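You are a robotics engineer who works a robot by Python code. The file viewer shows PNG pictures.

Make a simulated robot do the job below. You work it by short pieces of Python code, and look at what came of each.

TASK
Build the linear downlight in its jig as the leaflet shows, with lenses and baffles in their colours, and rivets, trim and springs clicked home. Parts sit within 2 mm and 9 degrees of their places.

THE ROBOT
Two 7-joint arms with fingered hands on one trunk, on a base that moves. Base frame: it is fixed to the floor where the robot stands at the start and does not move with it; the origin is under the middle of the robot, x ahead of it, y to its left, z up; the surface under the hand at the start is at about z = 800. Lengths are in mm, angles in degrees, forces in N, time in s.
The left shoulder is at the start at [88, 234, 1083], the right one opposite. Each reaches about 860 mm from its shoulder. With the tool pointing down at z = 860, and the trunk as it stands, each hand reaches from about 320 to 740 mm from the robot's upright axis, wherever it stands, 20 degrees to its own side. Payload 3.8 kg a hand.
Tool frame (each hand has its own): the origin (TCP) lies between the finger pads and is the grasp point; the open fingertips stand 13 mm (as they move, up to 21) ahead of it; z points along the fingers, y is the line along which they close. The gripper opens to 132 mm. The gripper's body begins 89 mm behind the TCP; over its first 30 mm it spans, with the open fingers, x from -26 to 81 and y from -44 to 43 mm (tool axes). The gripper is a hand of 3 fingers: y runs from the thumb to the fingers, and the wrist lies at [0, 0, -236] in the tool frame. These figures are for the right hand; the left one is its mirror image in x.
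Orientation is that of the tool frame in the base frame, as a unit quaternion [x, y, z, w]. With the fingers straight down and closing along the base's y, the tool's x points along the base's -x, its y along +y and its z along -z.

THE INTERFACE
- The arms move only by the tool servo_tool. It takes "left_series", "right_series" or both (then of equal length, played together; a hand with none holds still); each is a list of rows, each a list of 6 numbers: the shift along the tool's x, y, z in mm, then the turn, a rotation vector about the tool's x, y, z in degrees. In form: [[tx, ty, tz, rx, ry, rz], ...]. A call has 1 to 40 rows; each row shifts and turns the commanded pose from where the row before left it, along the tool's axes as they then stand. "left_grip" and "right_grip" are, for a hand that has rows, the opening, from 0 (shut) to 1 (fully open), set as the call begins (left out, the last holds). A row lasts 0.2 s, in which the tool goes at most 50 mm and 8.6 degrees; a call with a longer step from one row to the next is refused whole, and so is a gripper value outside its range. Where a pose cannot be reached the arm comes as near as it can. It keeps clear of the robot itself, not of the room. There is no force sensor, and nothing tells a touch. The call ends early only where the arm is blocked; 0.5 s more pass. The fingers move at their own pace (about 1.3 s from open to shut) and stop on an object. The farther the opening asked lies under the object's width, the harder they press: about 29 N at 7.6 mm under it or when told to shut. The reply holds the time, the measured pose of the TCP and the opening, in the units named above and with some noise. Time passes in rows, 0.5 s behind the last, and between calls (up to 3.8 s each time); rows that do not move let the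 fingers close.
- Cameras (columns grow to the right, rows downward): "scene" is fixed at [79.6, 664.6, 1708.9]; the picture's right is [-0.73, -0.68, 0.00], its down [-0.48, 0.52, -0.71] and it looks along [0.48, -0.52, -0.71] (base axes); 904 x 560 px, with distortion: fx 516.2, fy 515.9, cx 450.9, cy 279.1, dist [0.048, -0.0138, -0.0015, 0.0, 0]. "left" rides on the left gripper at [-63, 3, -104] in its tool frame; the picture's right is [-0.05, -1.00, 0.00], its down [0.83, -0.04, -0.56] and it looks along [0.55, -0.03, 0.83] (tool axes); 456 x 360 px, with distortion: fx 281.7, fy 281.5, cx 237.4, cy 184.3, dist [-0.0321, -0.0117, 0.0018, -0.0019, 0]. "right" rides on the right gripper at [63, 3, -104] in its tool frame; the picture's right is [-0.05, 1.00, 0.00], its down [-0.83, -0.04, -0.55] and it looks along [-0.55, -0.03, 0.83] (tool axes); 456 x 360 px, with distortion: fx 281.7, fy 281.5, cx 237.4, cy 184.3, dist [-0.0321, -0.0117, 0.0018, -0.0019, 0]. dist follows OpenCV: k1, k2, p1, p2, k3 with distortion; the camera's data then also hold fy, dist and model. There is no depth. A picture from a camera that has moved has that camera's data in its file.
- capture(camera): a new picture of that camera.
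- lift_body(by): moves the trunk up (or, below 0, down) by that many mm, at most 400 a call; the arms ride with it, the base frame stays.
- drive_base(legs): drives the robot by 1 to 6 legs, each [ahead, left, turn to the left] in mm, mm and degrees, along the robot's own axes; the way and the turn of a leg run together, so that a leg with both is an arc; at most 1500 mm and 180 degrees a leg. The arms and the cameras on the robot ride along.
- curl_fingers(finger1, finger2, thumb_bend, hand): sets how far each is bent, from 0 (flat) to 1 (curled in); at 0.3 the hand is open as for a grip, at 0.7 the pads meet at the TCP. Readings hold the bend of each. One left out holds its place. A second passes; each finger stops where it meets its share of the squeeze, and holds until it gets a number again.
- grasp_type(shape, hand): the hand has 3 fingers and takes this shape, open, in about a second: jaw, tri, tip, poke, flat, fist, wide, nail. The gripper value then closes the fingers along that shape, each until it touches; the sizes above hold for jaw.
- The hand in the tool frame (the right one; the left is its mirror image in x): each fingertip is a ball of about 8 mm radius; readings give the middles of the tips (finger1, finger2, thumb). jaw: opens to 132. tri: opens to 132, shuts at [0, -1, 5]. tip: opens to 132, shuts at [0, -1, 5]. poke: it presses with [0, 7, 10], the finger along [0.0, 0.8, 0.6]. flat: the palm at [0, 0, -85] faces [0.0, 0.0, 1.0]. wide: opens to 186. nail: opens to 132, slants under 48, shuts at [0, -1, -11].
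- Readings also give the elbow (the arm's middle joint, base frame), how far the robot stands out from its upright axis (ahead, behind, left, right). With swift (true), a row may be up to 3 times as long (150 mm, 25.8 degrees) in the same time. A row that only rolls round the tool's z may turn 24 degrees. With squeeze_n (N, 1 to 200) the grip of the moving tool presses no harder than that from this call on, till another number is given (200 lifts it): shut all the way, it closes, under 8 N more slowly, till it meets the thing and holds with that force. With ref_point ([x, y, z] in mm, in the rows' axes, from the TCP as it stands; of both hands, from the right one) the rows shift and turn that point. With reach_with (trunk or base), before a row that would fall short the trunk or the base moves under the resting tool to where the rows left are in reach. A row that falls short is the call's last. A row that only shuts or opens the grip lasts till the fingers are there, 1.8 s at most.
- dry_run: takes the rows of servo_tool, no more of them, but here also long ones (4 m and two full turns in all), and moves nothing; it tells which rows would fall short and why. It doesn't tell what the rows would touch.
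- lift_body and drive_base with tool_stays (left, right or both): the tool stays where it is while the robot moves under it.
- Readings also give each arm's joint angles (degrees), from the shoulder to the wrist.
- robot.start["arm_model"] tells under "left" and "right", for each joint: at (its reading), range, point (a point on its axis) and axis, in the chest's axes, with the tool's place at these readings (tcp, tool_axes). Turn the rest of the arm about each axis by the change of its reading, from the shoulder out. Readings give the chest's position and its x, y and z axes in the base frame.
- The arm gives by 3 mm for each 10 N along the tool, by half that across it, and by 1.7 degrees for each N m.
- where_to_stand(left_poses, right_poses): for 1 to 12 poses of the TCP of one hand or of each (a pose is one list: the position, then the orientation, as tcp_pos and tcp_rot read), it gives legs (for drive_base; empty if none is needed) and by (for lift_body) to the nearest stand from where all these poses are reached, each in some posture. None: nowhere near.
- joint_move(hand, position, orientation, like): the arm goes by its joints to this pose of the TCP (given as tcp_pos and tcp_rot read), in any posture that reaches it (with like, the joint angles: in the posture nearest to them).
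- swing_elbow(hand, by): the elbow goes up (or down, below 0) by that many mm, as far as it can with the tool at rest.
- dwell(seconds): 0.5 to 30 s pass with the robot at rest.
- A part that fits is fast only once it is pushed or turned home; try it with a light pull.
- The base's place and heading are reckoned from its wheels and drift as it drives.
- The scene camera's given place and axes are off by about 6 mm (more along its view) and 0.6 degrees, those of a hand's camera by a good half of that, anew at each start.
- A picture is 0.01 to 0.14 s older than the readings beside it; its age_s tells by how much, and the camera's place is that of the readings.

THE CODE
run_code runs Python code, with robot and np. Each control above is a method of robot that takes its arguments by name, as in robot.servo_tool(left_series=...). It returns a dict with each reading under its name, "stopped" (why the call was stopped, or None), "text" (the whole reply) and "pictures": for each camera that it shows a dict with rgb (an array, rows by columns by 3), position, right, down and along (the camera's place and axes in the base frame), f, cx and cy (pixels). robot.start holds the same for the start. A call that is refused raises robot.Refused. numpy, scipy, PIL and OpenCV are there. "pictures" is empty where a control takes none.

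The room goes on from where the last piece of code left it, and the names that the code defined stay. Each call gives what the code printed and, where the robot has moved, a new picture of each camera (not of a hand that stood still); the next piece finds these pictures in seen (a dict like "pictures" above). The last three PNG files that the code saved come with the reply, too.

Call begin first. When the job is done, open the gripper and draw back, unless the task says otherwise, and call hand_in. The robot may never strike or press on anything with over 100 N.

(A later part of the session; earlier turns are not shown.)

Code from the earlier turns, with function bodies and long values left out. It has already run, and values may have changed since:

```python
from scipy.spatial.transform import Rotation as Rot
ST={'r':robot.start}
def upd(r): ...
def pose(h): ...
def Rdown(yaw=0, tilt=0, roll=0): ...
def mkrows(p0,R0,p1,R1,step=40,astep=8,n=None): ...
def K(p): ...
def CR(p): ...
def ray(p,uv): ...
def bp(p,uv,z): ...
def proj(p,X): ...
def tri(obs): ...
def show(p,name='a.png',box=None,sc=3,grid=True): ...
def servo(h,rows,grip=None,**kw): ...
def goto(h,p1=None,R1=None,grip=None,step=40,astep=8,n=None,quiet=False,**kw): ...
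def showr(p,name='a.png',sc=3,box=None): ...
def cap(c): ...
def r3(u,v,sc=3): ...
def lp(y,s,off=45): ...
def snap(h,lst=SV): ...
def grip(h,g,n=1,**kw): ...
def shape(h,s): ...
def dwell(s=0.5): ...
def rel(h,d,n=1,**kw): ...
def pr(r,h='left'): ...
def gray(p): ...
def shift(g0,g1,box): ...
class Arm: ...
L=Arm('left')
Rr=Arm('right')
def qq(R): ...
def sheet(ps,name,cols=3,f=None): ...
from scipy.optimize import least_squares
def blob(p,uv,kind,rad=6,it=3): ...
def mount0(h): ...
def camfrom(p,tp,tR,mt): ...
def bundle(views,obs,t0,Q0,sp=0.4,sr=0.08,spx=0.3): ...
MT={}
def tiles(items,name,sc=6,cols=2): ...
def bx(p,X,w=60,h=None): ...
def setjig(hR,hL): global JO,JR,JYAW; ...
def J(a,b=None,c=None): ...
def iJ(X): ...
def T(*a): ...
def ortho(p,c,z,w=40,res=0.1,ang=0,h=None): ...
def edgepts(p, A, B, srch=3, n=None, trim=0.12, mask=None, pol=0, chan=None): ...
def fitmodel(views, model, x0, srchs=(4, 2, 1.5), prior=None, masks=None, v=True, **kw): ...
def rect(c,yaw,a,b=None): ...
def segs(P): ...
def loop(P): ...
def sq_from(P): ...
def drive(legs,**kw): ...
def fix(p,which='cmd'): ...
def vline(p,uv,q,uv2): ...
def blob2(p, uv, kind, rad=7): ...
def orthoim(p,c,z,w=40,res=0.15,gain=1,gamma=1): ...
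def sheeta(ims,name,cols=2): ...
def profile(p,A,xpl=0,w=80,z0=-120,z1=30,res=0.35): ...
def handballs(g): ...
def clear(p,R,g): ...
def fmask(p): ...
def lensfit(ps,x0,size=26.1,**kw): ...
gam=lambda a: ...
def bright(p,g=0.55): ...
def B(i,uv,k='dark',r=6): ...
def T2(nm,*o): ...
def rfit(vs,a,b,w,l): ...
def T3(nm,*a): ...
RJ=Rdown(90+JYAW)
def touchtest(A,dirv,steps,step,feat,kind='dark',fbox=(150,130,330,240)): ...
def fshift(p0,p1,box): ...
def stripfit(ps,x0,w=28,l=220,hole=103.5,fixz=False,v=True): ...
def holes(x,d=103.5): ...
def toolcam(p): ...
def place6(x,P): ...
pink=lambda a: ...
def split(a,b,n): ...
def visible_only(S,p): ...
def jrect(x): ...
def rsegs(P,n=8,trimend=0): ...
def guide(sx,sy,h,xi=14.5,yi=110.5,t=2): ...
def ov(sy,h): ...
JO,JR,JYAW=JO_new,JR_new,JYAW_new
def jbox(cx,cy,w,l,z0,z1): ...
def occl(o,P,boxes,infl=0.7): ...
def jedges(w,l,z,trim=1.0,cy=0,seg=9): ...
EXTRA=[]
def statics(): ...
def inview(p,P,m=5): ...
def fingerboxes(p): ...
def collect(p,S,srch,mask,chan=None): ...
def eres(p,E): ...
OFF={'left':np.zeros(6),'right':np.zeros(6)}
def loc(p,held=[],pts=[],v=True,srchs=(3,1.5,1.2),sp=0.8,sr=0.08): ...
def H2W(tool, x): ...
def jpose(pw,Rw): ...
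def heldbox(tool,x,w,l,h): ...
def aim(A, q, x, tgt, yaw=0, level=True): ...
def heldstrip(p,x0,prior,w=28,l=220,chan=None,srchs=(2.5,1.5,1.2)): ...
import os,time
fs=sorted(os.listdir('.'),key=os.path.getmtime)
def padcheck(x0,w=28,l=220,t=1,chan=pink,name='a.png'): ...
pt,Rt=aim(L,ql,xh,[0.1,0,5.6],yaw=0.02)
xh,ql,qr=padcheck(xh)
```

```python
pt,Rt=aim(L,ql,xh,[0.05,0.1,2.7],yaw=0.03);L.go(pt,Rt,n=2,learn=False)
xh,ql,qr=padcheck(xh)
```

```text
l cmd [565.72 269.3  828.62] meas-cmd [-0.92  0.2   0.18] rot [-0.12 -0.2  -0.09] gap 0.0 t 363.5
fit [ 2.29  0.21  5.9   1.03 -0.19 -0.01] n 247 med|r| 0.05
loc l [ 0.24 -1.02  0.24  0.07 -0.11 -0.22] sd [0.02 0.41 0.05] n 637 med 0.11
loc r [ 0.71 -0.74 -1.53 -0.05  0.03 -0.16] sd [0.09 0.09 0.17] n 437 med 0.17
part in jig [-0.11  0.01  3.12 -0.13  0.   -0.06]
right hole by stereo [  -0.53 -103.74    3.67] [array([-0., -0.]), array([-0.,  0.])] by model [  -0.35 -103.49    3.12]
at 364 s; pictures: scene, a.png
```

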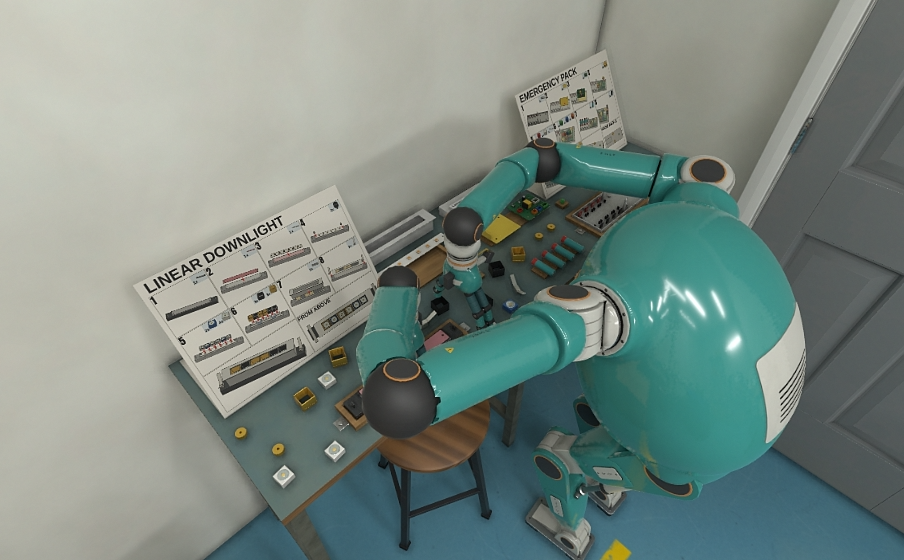

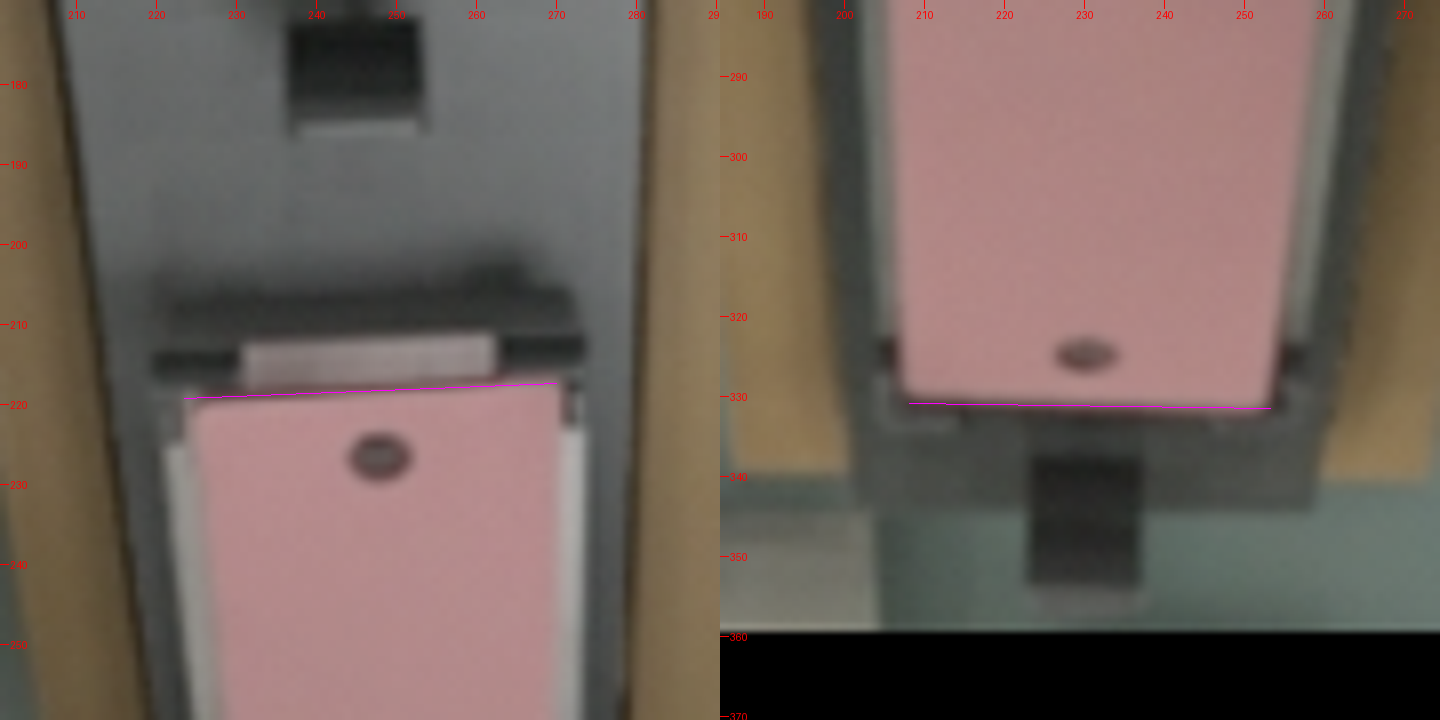

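```python
L.by([0.1,0,-0.8],learn=False)
xh,ql,qr=padcheck(xh)
L.grip(10,n=3);xh,ql,qr=padcheck(xh,name='b.png')
L.grip(18,n=3);xh,ql,qr=padcheck(xh,name='c.png')
```

```text
l cmd [565.82 269.3  827.82] meas-cmd [-0.62 -0.7   0.08] rot [-0.04 -0.13 -0.09] gap 0.0 t 364.4
fit [ 2.26  0.22  5.9   1.08 -0.23 -0.01] n 248 med|r| 0.04
loc l [ 0.09 -0.95  0.18  0.07 -0.1  -0.22] sd [0.02 0.41 0.05] n 645 med 0.1
loc r [ 0.63 -0.65 -1.55 -0.06  0.03 -0.14] sd [0.09 0.09 0.17] n 438 med 0.16
part in jig [-0.19  0.08  2.26 -0.08 -0.04 -0.06]
right hole by stereo [  -0.53 -103.82    2.96] [array([0., 0.]), array([ 0., -0.])] by model [  -0.33 -103.42    2.33]
gap 13.2 [[-12.1, 14.1, -10.8], [11.2, 15.3, -10.8], [0.2, -14.4, -11.8]]
fit [ 1.66  0.22  4.74  1.28 -0.15 -0.01] n 251 med|r| 0.04
loc l [ 0.56 -0.51  1.09  0.09  0.4  -0.34] sd [0.02 0.29 0.06] n 632 med 0.16
loc r [ 0.69 -0.72 -1.66 -0.02  0.1  -0.19] sd [0.09 0.09 0.17] n 429 med 0.19
part in jig [-0.3   0.55  2.    0.01  0.04  0.44]
right hole by stereo [  -0.54 -103.74    2.13] [array([-0.1, -0. ]), array([-0.1,  0. ])] by model [  -0.29 -102.95    1.93]
gap 18.2 [[-12.0, 19.1, -10.7], [11.8, 16.8, -10.6], [-0.2, -18.8, -12.8]]
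fit [-0.32  0.22 12.21  0.03  3.7  -0.01] n 46 med|r| 0.07
loc l [-0.57 -1.79 -0.3  -0.18 -0.16 -0.35] sd [0.02 0.34 0.08] n 542 med 0.26
loc r [ 0.36 -0.69 -1.54 -0.07 -0.   -0.11] sd [0.09 0.09 0.17] n 400 med 0.17
part in jig [-3.4  -0.71  8.09 -1.26  3.64 -0.22]
right hole by stereo [  -2.14 -106.67    5.48] [array([3.5, 0.1]), array([ 3.5, -0.1])] by model [  -5.65 -103.98    1.52]
at 369 s; pictures: scene, left, a.png, b.png, c.png
```

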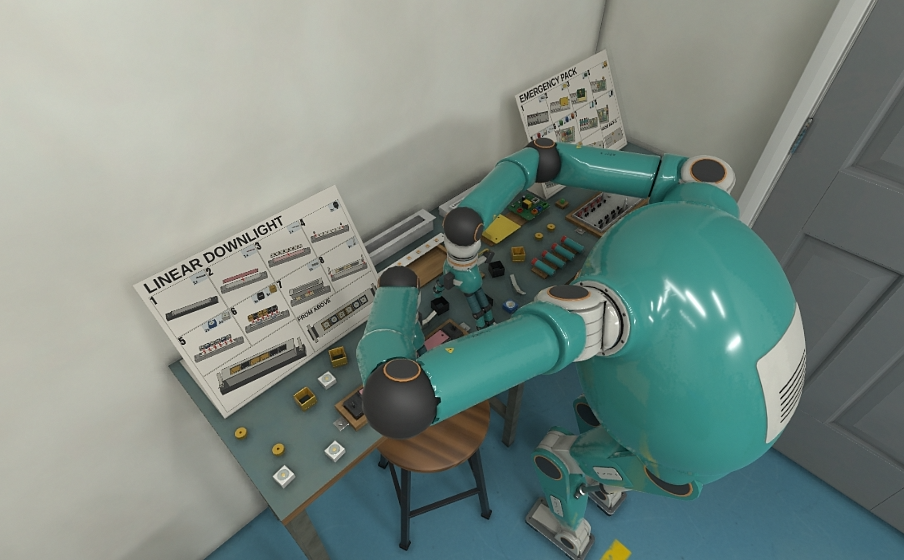

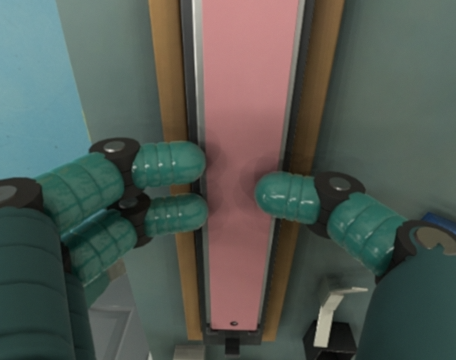

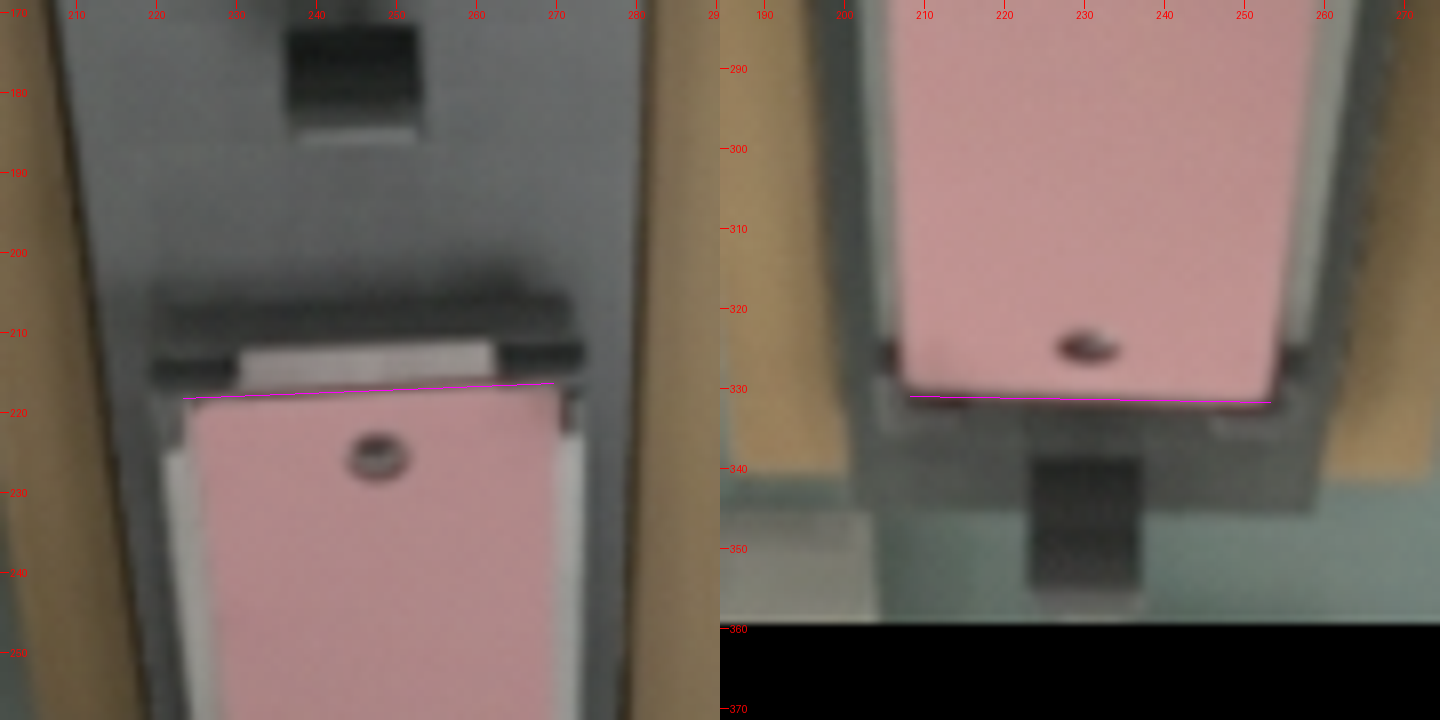

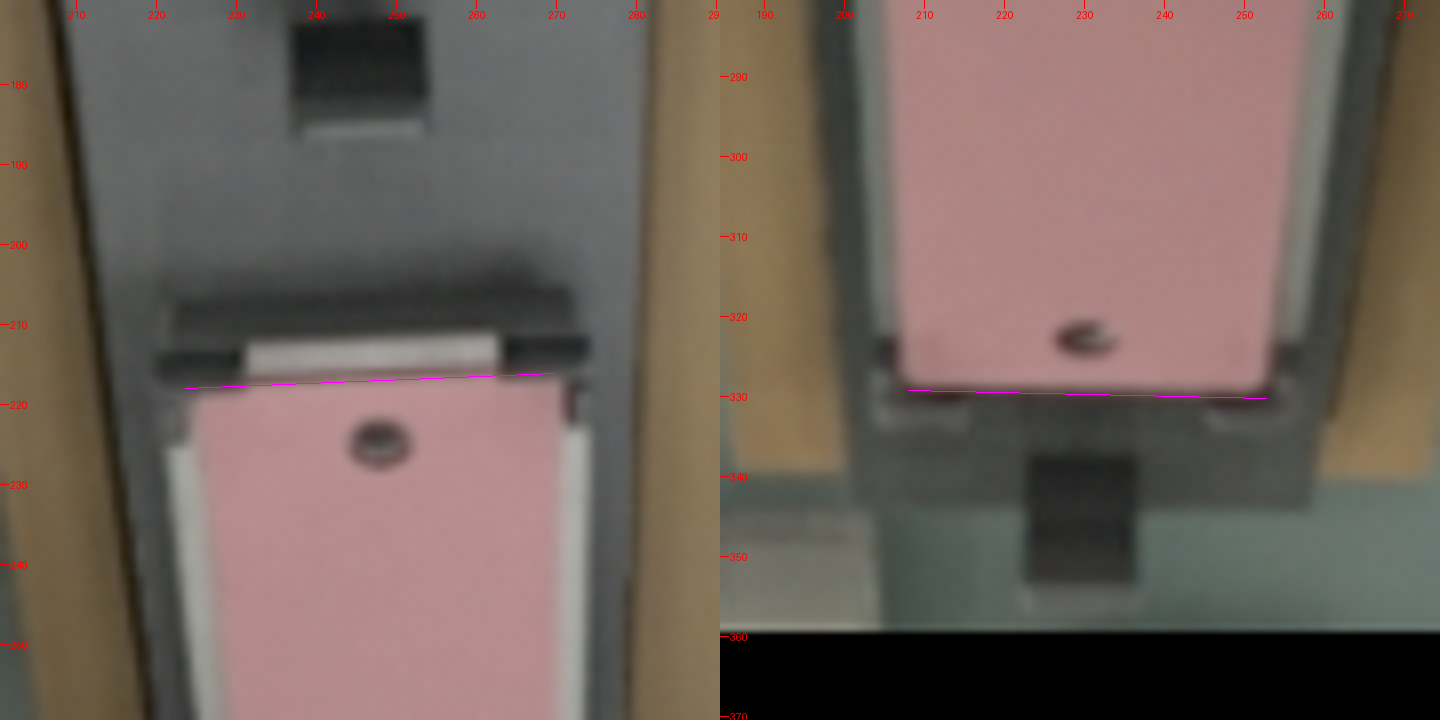

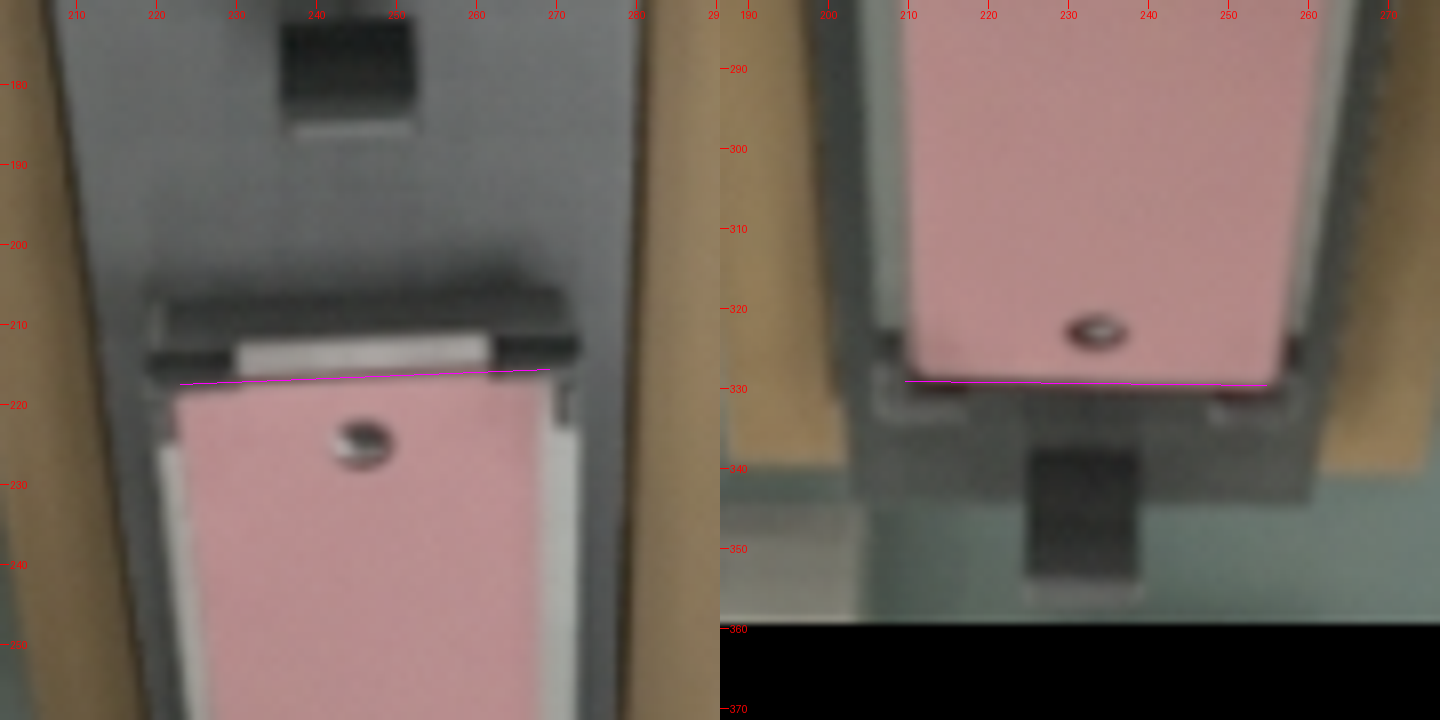

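```python
L.grip(38,n=4);p1=fix(L.snap());L.by([0,0,8],step=4,learn=False);L.by([0,0,20])
pr=fix(Rr.snap());L.go(J(0,85,20),RJ);pl=fix(L.snap())
BUILT=[jbox(0,0,28,220,0,1)]
ql=loc(pl);qr=loc(pr)
tiles([(bright(qr,.7),bx(qr,J(0,-110,0),45),[J(rect([0,0,1],0,28,220))[2:4]]),(bright(ql,.7),bx(ql,J(0,105,0),45),[J(rect([0,0,1],0,28,220))[0:2]]),(p1,(180,130,270,220))],'a.png',7,3)
print(iJ(bp(ql,blob2(ql,proj(ql,J(0,103.5,1)),'dark',9),JO[2]+1)),iJ(bp(qr,blob2(qr,proj(qr,J(0,-103.5,1)),'dark',7),JO[2]+1)))
```

```text
gap 39.0 [[-11.4, 28.5, -10.6], [12.1, 27.2, -10.3], [-0.4, -29.5, -11.8]]
l cmd [565.82 269.3  835.82] meas-cmd [ 0.08 -0.   -0.02] rot [-0.04 -0.13 -0.09] gap 39.0 t 372.1
l cmd [565.85 269.34 855.8 ] meas-cmd [ 0.15  1.06 -0.3 ] rot [-0.12 -0.2  -0.08] gap 39.0 t 372.8
l cmd [572.53 353.22 851.62] meas-cmd [ 0.77  0.38 -0.12] rot [-0.24  0.09  0.03] gap 39.0 t 374.3
loc l [ 0.18 -0.81 -0.08  0.02 -0.42 -0.19] sd [0.05 0.04 0.09] n 709 med 0.28
loc r [ 0.38 -0.51 -1.83 -0.06 -0.14 -0.1 ] sd [0.09 0.09 0.17] n 515 med 0.25
[  0.24 103.63   1.  ] [   0.17 -103.23    1.  ]
at 375 s; pictures: scene, left, a.png
```

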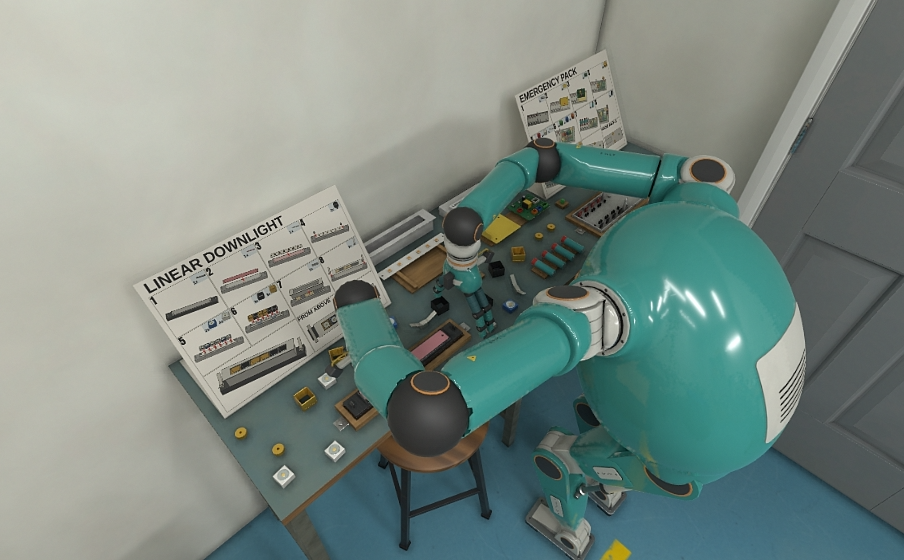

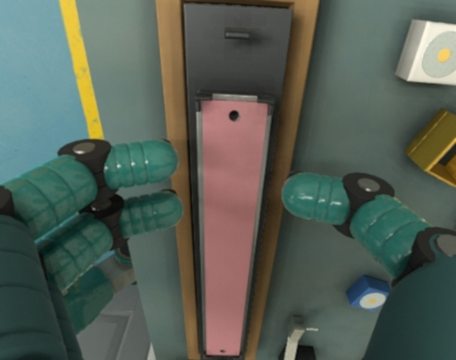

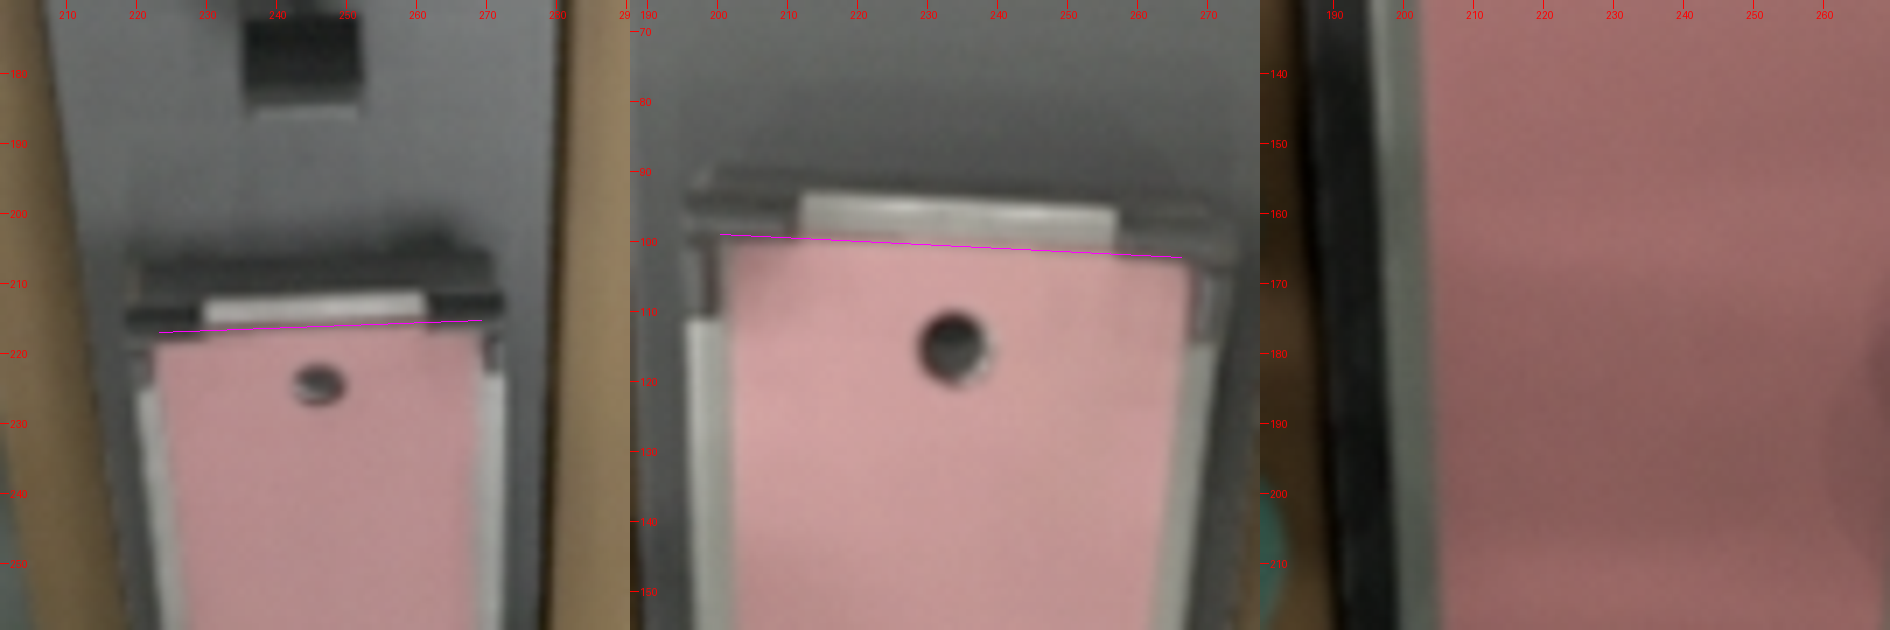

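```python
WOFF=np.zeros(3)
def loc(p,held=[],pts=[],v=True,srchs=(3,1.5,1.2),sp=0.8,sr=0.08,sw=0.25,keep=True):
    global WOFF
    h=p['hand'];c0,R0=p['cmd'];x=np.r_[OFF[h],WOFF]
    def mk(x):
        tp=c0+x[:3];tR=Rot.from_rotvec(np.radians(x[3:6]))*R0;q=camfrom(p,tp,tR,MT[h]);q['tool']=(tp,tR);return q
    q=mk(x);B_=statics()+list(held);o=q['position']
    def vis(S):
        A=np.array([s[0] for s in S]);Bq=np.array([s[1] for s in S])
        ok=inview(q,(A+Bq)/2)&~occl(o,A,B_)&~occl(o,Bq,B_)&~occl(o,(A+Bq)/2,B_);return [s for s,k in zip(S,ok) if k]
    SW=vis(jedges(66.8,314.7,-15.64));SB=vis(jedges(42.16,289.9,-6.21)+jedges(33.18,225,0,8)+EXTRA)
    def wmove(P,w):
        j=iJ(P);return J(j+np.c_[w[0]-np.radians(w[2])*j[:,1],w[1]+0*j[:,0],0*j[:,0]])
    m=fmask(p);x0=x.copy();x0[3:5]=0;sg=np.array([sp]*3+[sr,sr,sr*2,sw,sw,sw*0.4])
    for sr_ in srchs:
        E=collect(mk(x),SB,sr_,m);w0=x[6:].copy();EW=collect(mk(x),[tuple(wmove(np.array(s),w0)) for s in SW],sr_,m)
        def f(x):
            q=mk(x);r=[]
            if E is not None:r.append(eres(q,E))
            if EW is not None:r.append(eres(q,[wmove(EW[0],x[6:]-w0),EW[1],EW[2]]))
            r=np.concatenate(r);f.r=r;r=np.sign(r)*np.sqrt(np.log1p((r/0.4)**2))*0.5
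            return np.concatenate([r,(x-x0)/sg]+[(proj(q,X)-uv)/0.2 for X,uv in pts])
        s=least_squares(f,x);x=s.x
    f(x);q=mk(x);sd=np.sqrt(np.diag(np.linalg.inv(s.jac.T@s.jac)))
    if v:print('loc',h[0],x[:6],'wood',x[6:],'sd',sd[:3],'n',len(f.r),'med',round(float(np.median(abs(f.r))),2))
    if keep:
        WOFF=x[6:].copy()
    q['off']=x[:6];q['E']=E;return q
ql=loc(pl);ql=loc(pl);qr=loc(pr)
print(iJ(bp(ql,blob2(ql,proj(ql,J(0,103.5,1)),'dark',9),JO[2]+1)),iJ(bp(qr,blob2(qr,proj(qr,J(0,-103.5,1)),'dark',7),JO[2]+1)))
RVIEW=(Rr.p.copy(),Rr.R)
Rr.go([570,0,910],RJ);Rr.go([600,-280,950],Rdown(60))
L.by([0,0,50]);shape('left','jaw');L.grip(33,n=3);L.go([700,80,910],RJ)
PV=[]
for dy,z in ((45,875),(-55,875),(0,870)):
    L.go([798+dy*0.034,20.5+dy,z],Rdown(88.07),step=25);PV.append(fix(L.snap()))
xD=stripfit(PV,[801.5,20.3,818.6,-1.95],l=220)
for q in PV:
    x=stripfit([q],xD,fixz=True)
    for H in holes(x):
        uv=proj(q,H)
        if inview(q,H,8)[0]: print('  hole',bp(q,blob2(q,uv,'dark',7),xD[2])-H)
sheet(PV,'a.png')
```

```text
loc l [ 0.06 -0.81 -0.03  0.06 -0.03 -0.16] wood [-0.56 -0.    0.  ] sd [0.04 0.05 0.09] n 762 med 0.1
loc l [ 0.06 -0.8  -0.03  0.06 -0.01 -0.17] wood [-0.6  -0.   -0.01] sd [0.04 0.05 0.09] n 766 med 0.09
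loc r [ 0.04 -0.79 -1.5  -0.07  0.02 -0.18] wood [-0.59 -0.24  0.02] sd [0.1  0.12 0.19] n 560 med 0.11
[ -0.02 103.61   1.  ] [  -0.15 -103.25    1.  ]
r cmd [570.05  -0.01 910.  ] meas-cmd [ 0.85  0.21 -0.3 ] rot [-0.08  0.08 -0.13] gap 131.3 t 375.9
r cmd [ 599.99 -280.03  950.  ] meas-cmd [ 0.01 -0.67 -1.1 ] rot [0.05 0.15 0.16] gap 131.3 t 378.0
l cmd [572.48 353.23 901.58] meas-cmd [-0.88  0.37 -0.48] rot [-0.15  0.    0.03] gap 39.0 t 378.8
gap 33.7 [[-12.1, 24.4, 5.3], [11.6, 24.1, 5.2], [-0.2, -24.8, 4.2]]
l cmd [699.97  80.01 909.99] meas-cmd [-0.87  0.39 -0.49] rot [-0.08  0.08  0.03] gap 33.7 t 384.5
l cmd [799.55  65.54 874.93] meas-cmd [ 0.65  0.76 -1.53] rot [0.24 0.07 0.14] gap 33.7 t 385.8
l cmd [796.13 -34.52 875.01] meas-cmd [-0.13 -0.78  0.39] rot [ 0.16 -0.    0.31] gap 33.7 t 387.8
l cmd [798.    20.5  869.99] meas-cmd [-0.   -0.1  -0.39] rot [ 0.08 -0.08  0.15] gap 33.7 t 389.2
fit [802.18  21.59  -2.04 819.51] n 677 med|r| 0.15
fit [802.09  20.3   -2.06] n 274 med|r| 0.1
  hole [-0.04 -0.55  0.  ]
  hole [-0.04  0.01  0.  ]
fit [802.1   21.88  -2.04] n 175 med|r| 0.21
  hole [-0.03  0.06  0.  ]
fit [802.27  21.28  -2.04] n 227 med|r| 0.08
  hole [-0.14 -6.02  0.  ]
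at 390 s; pictures: scene, right, left, a.png
```

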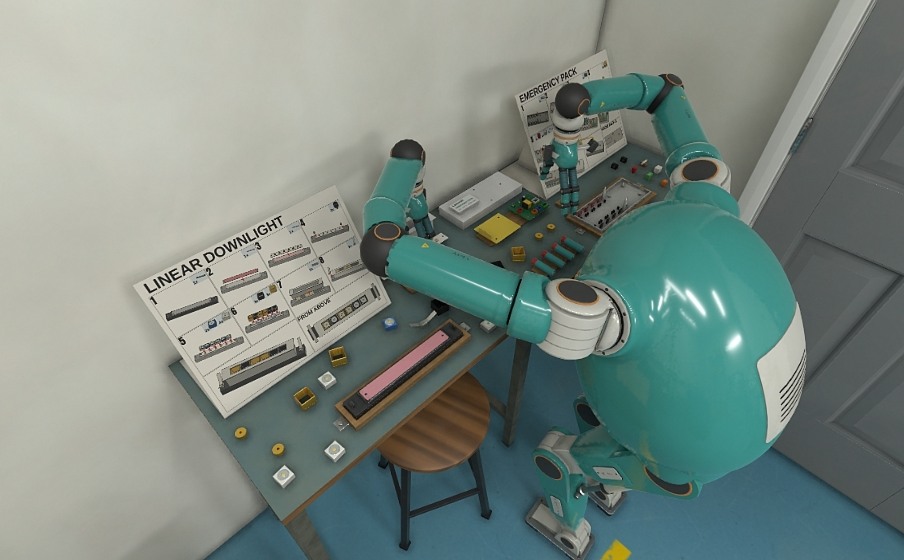

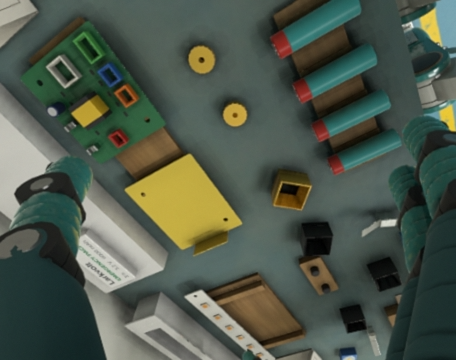

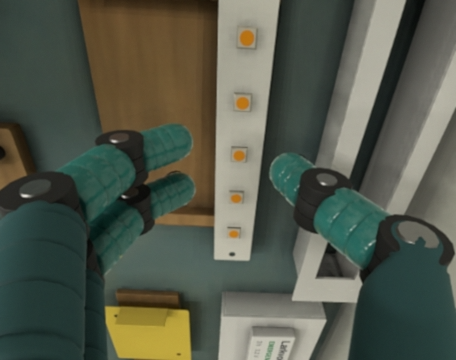

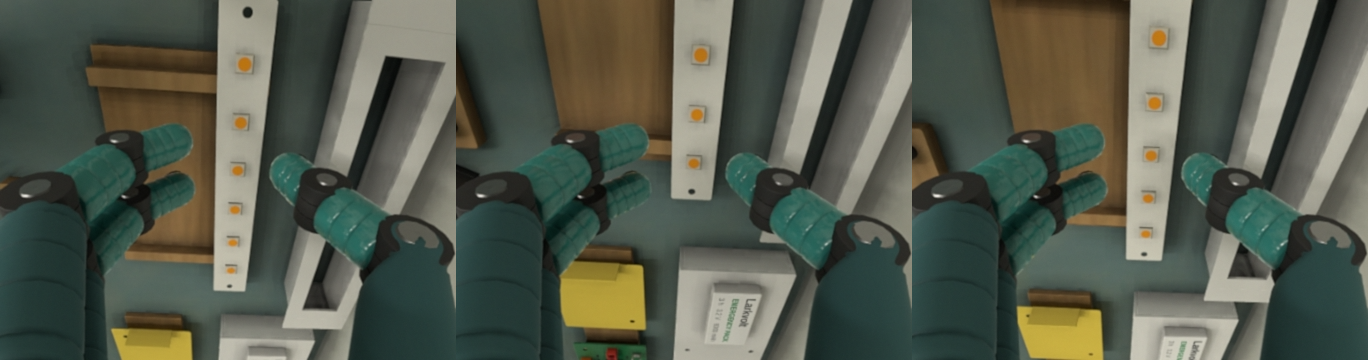

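```python
RB=Rdown(90-2.04,0,-1.2)
L.go([801.2,20.3,850],RB,step=12);L.go([801.2,20.3,835],RB,step=8);L.go([801.2,20.3,825.7],RB,step=4);p1=fix(L.snap())
x1=stripfit([p1],[802.2,20.3,818.4,-2.04],fixz=True)
tiles([(p1,(100,0,456,360))],'a.png',3)
```

```text
l cmd [801.23  20.3  849.99] meas-cmd [ 0.77 -0.3  -0.09] rot [-0.09  0.33  0.25] gap 33.7 t 390.6
l cmd [801.18  20.34 835.01] meas-cmd [-0.98  1.16  0.39] rot [0.06 0.02 0.17] gap 33.7 t 391.3
l cmd [801.19  20.29 825.64] meas-cmd [-0.59  0.41 -1.04] rot [-0.02  0.09  0.26] gap 33.7 t 392.4
fit [802.83  20.11  -2.12] n 238 med|r| 0.06
at 393 s; pictures: scene, left, a.png
```

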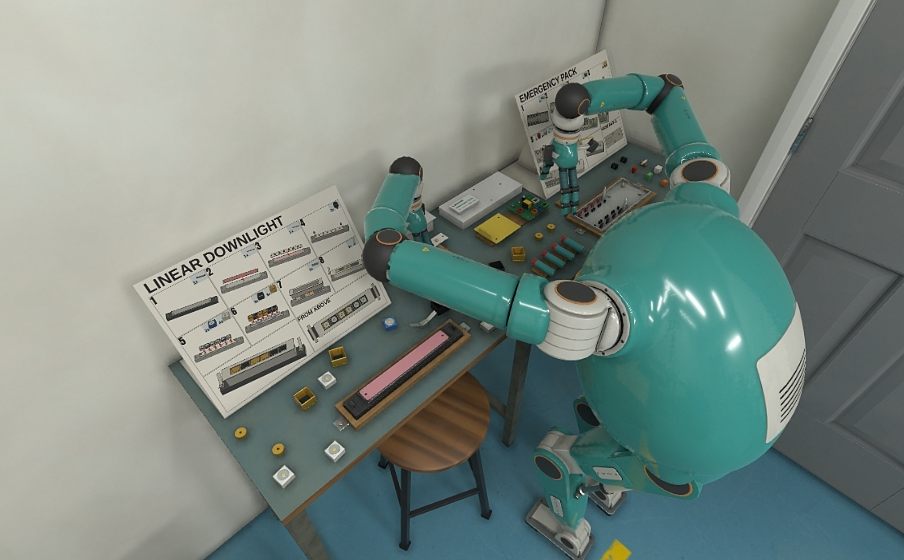

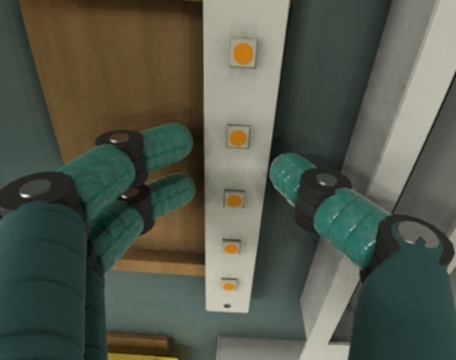

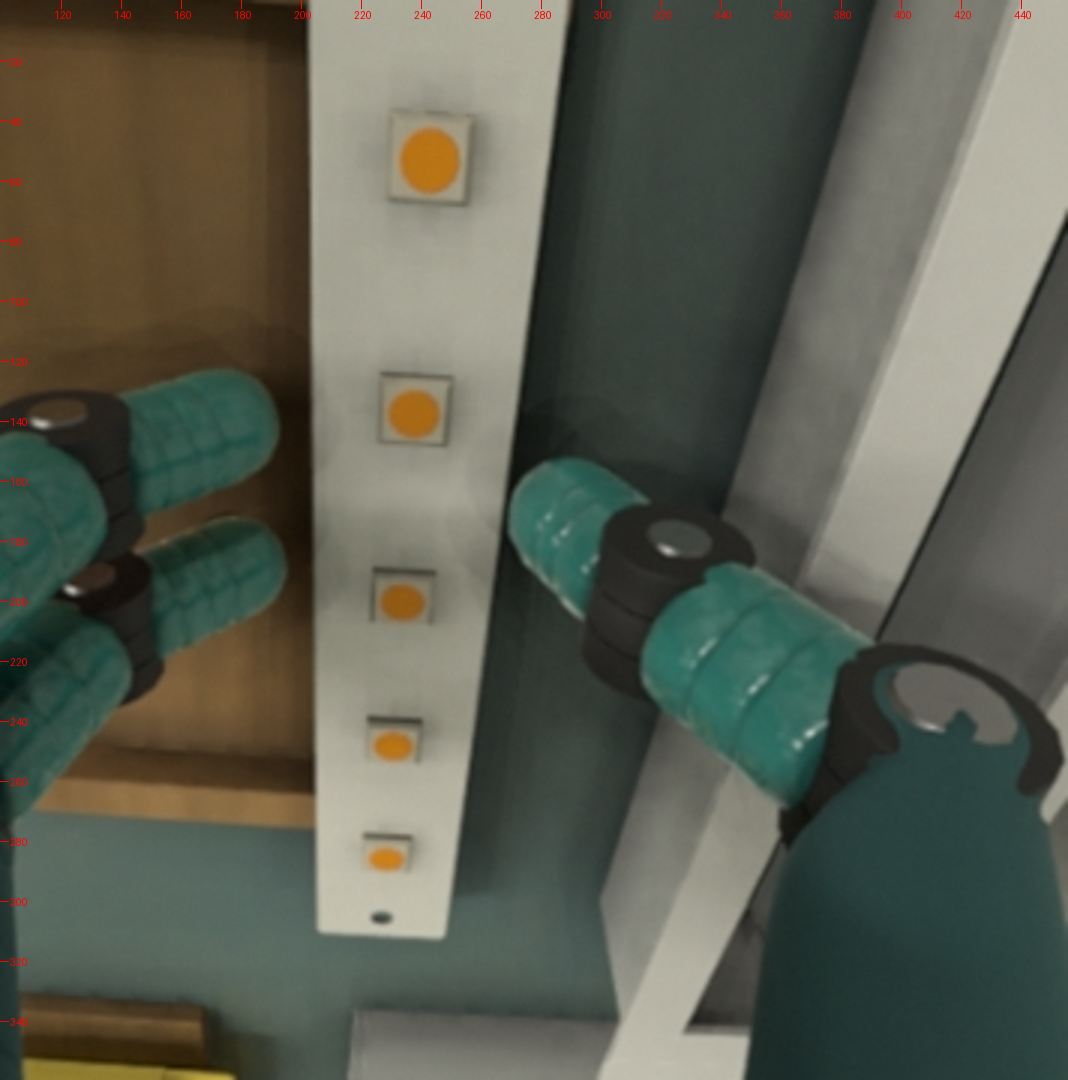

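```python
PITCH=31.93
LEDP=np.array([[0,(2.5-i)*PITCH,2.35] for i in range(6)])
def heldboard(p,x0,v=True):
    q=toolcam(p);x=np.array(x0,float);m=fmask(p)
    for it,sr in enumerate((4,1.5)):
        P=place6(x,LEDP);ok=inview(q,P,14);ob=[(LEDP[i],blob2(p,proj(q,P[i]),'orange',max(8,1900/np.linalg.norm(P[i]-q['position'])))) for i in range(6) if ok[i]]
        if it:
            H=place6(x,[0,-103.45,0])
            if inview(q,H,8)[0]: ob.append((np.array([0,-103.45,0]),blob2(p,proj(q,H),'dark',6)))
        P0=np.array([o[0] for o in ob]);U=np.array([o[1] for o in ob])
        s=least_squares(lambda x:np.r_[(proj(q,place6(x,P0))-U).ravel()/0.15,(x[5]-x0[5])/0.1],x);x=s.x
    if v:print('held board',x,'rms px',np.sqrt(np.mean(s.fun**2))*0.15,len(ob))
    return x,q
x0=[1.6,-0.2,-7.3,-0.1,0,1.2]
xh,q=heldboard(p1,x0)
L.by([0.9,0,0],learn=False)
L.grip(0,n=4,squeeze_n=6);p2=fix(L.snap());xh,q=heldboard(p2,xh*[0,1,1,1,1,1]+[0.8,0,0,0,0,0])
L.by([0,0,5],step=2.5);p3=fix(L.snap());xh,q=heldboard(p3,xh);print(ST['r']['left_finger_gap'])
dwell(1);p3=fix(L.snap());xh,q=heldboard(p3,xh);print(ST['r']['left_finger_gap'])
tiles([(q_,(130,100,340,330)) for q_ in(p2,p3)],'a.png',4)
```

```text
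held board [ 1.69 -1.19 -8.04 -0.09 -0.02  1.2 ] rms px 0.033024798504871854 6
l cmd [802.09  20.29 825.64] meas-cmd [ 0.01 -0.49 -0.64] rot [-0.02  0.09  0.26] gap 33.7 t 393.4
gap 22.9 [[-11.7, 17.8, 4.4], [11.4, 17.7, 5.0], [0.6, -19.6, 2.6]]
held board [ 0.57 -0.3  -9.41 -0.63 -0.    1.2 ] rms px 0.049843610070022894 6
l cmd [802.05  20.31 830.59] meas-cmd [-1.35 -0.41 -0.19] rot [-0.01  0.08  0.26] gap 16.8 t 396.3
held board [  3.48  -0.34 -13.26   0.     0.04   1.2 ] rms px 0.055047530295295494 6
14.2
held board [  2.91  -0.46 -13.3    0.75  -0.27   1.2 ] rms px 0.12324804141911877 6
12.7
at 398 s; pictures: scene, left, a.png
```

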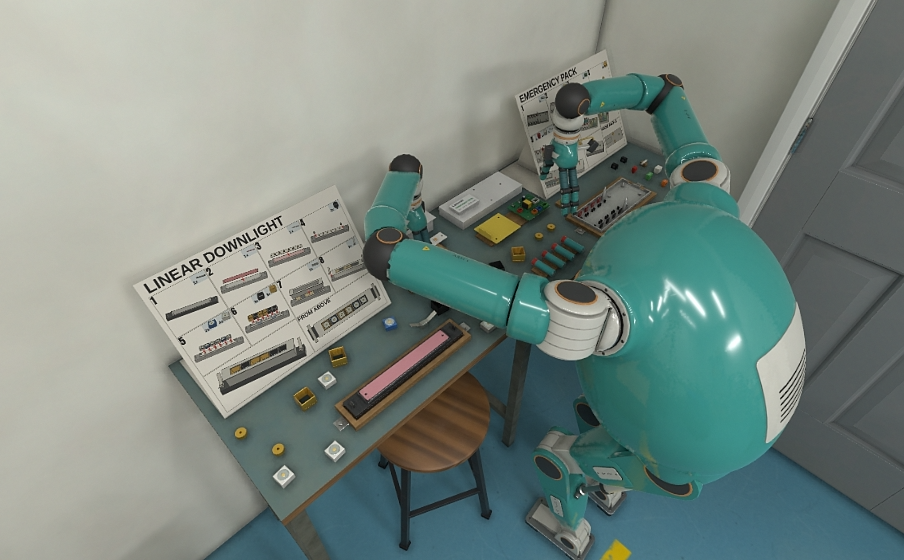

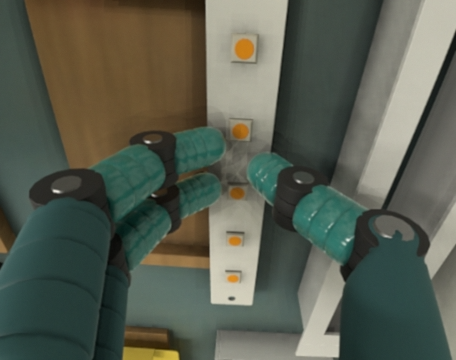

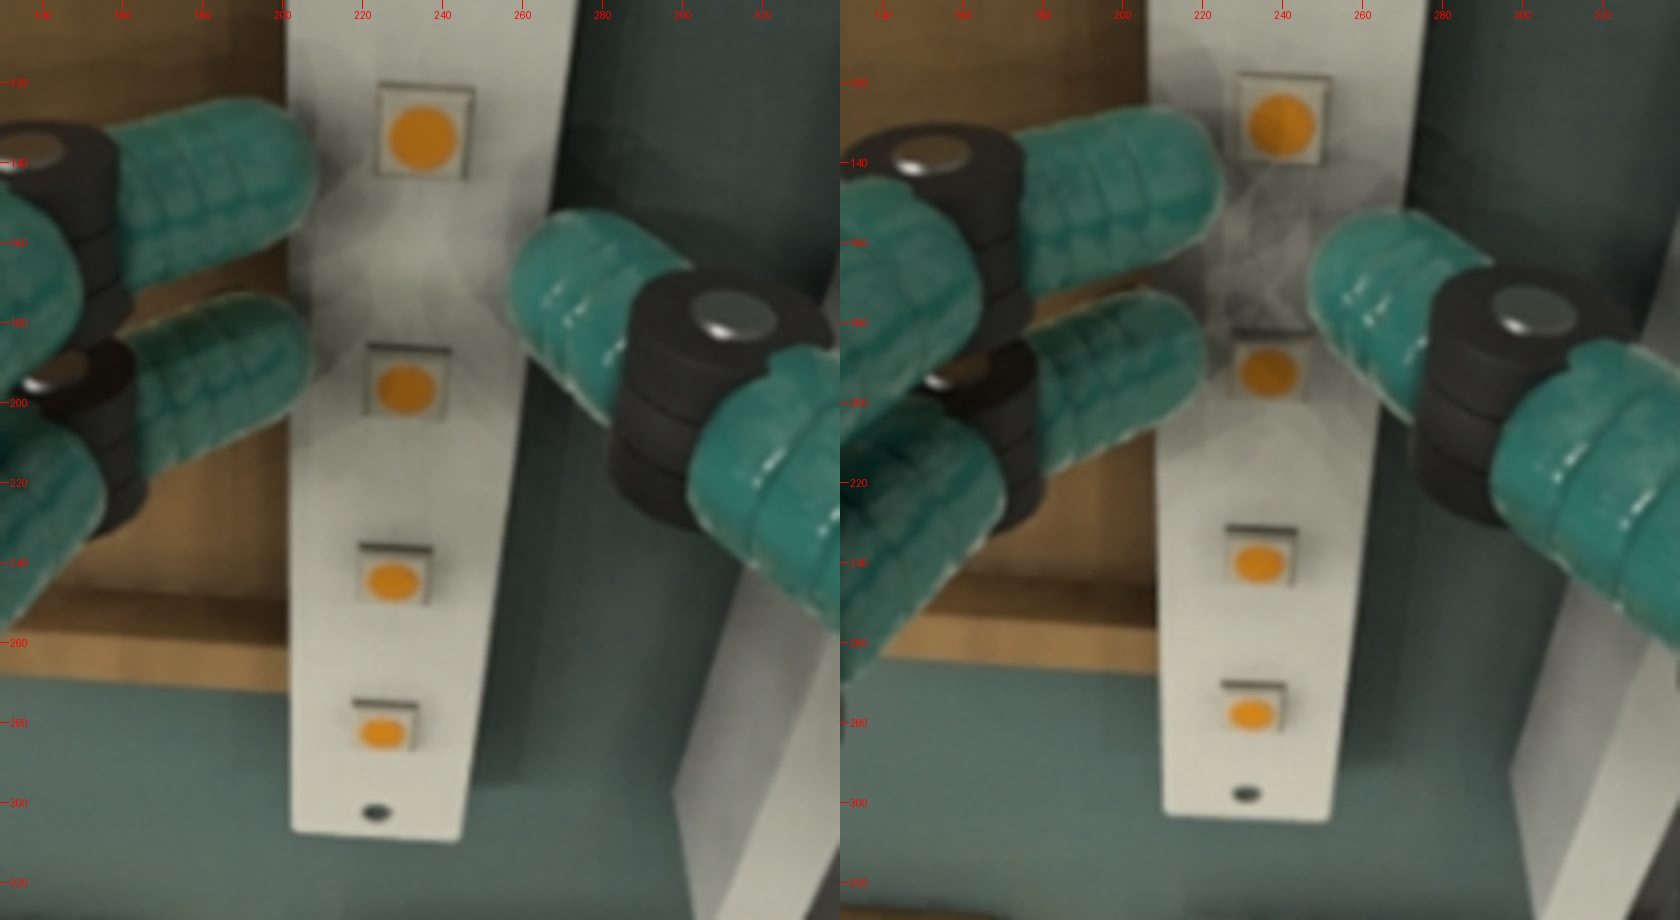

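```python
L.by([0,0,5],step=3);L.grip(33,n=3);p=fix(L.snap());xh,q=heldboard(p,xh+[0,0,-5,0,0,0])
pw,Rw=H2W(p['cmd'],xh);print(pw,Rw.as_euler('zxy',degrees=True))
RB=Rdown(90+Rw.as_euler('zxy',degrees=True)[0],0,-1.2)
L.go([pw[0]-1,pw[1],832],RB);L.go([pw[0]-1,pw[1],pw[2]+4.6],RB,step=4);p1=fix(L.snap());xh,q=heldboard(p1,[1,0,-4.6,0,0,1.2])
tiles([(p1,(100,0,456,360))],'a.png',3)
```

```text
l cmd [802.1   20.34 835.55] meas-cmd [-0.4  -0.74 -0.85] rot [-0.01  0.07  0.25] gap 12.8 t 399.1
gap 33.3 [[-11.9, 23.5, 5.0], [11.9, 24.1, 4.6], [-0.4, -25.6, 4.0]]
held board [  3.22  -0.47 -17.99   1.1   -0.04   1.2 ] rms px 0.021555783629196343 6
[804.92  19.76 817.49] [-0.93  0.04  2.43]
l cmd [803.92  19.78 831.94] meas-cmd [ 0.58  1.12 -0.84] rot [-0.1   0.18 -0.21] gap 33.3 t 401.6
l cmd [803.91  19.73 822.09] meas-cmd [ 0.09 -0.33  0.61] rot [-0.09  0.02 -0.21] gap 33.1 t 402.6
held board [ 0.11 -0.65 -4.66  0.28 -0.06  1.2 ] rms px 0.048946677357833965 6
at 403 s; pictures: scene, left, a.png
```

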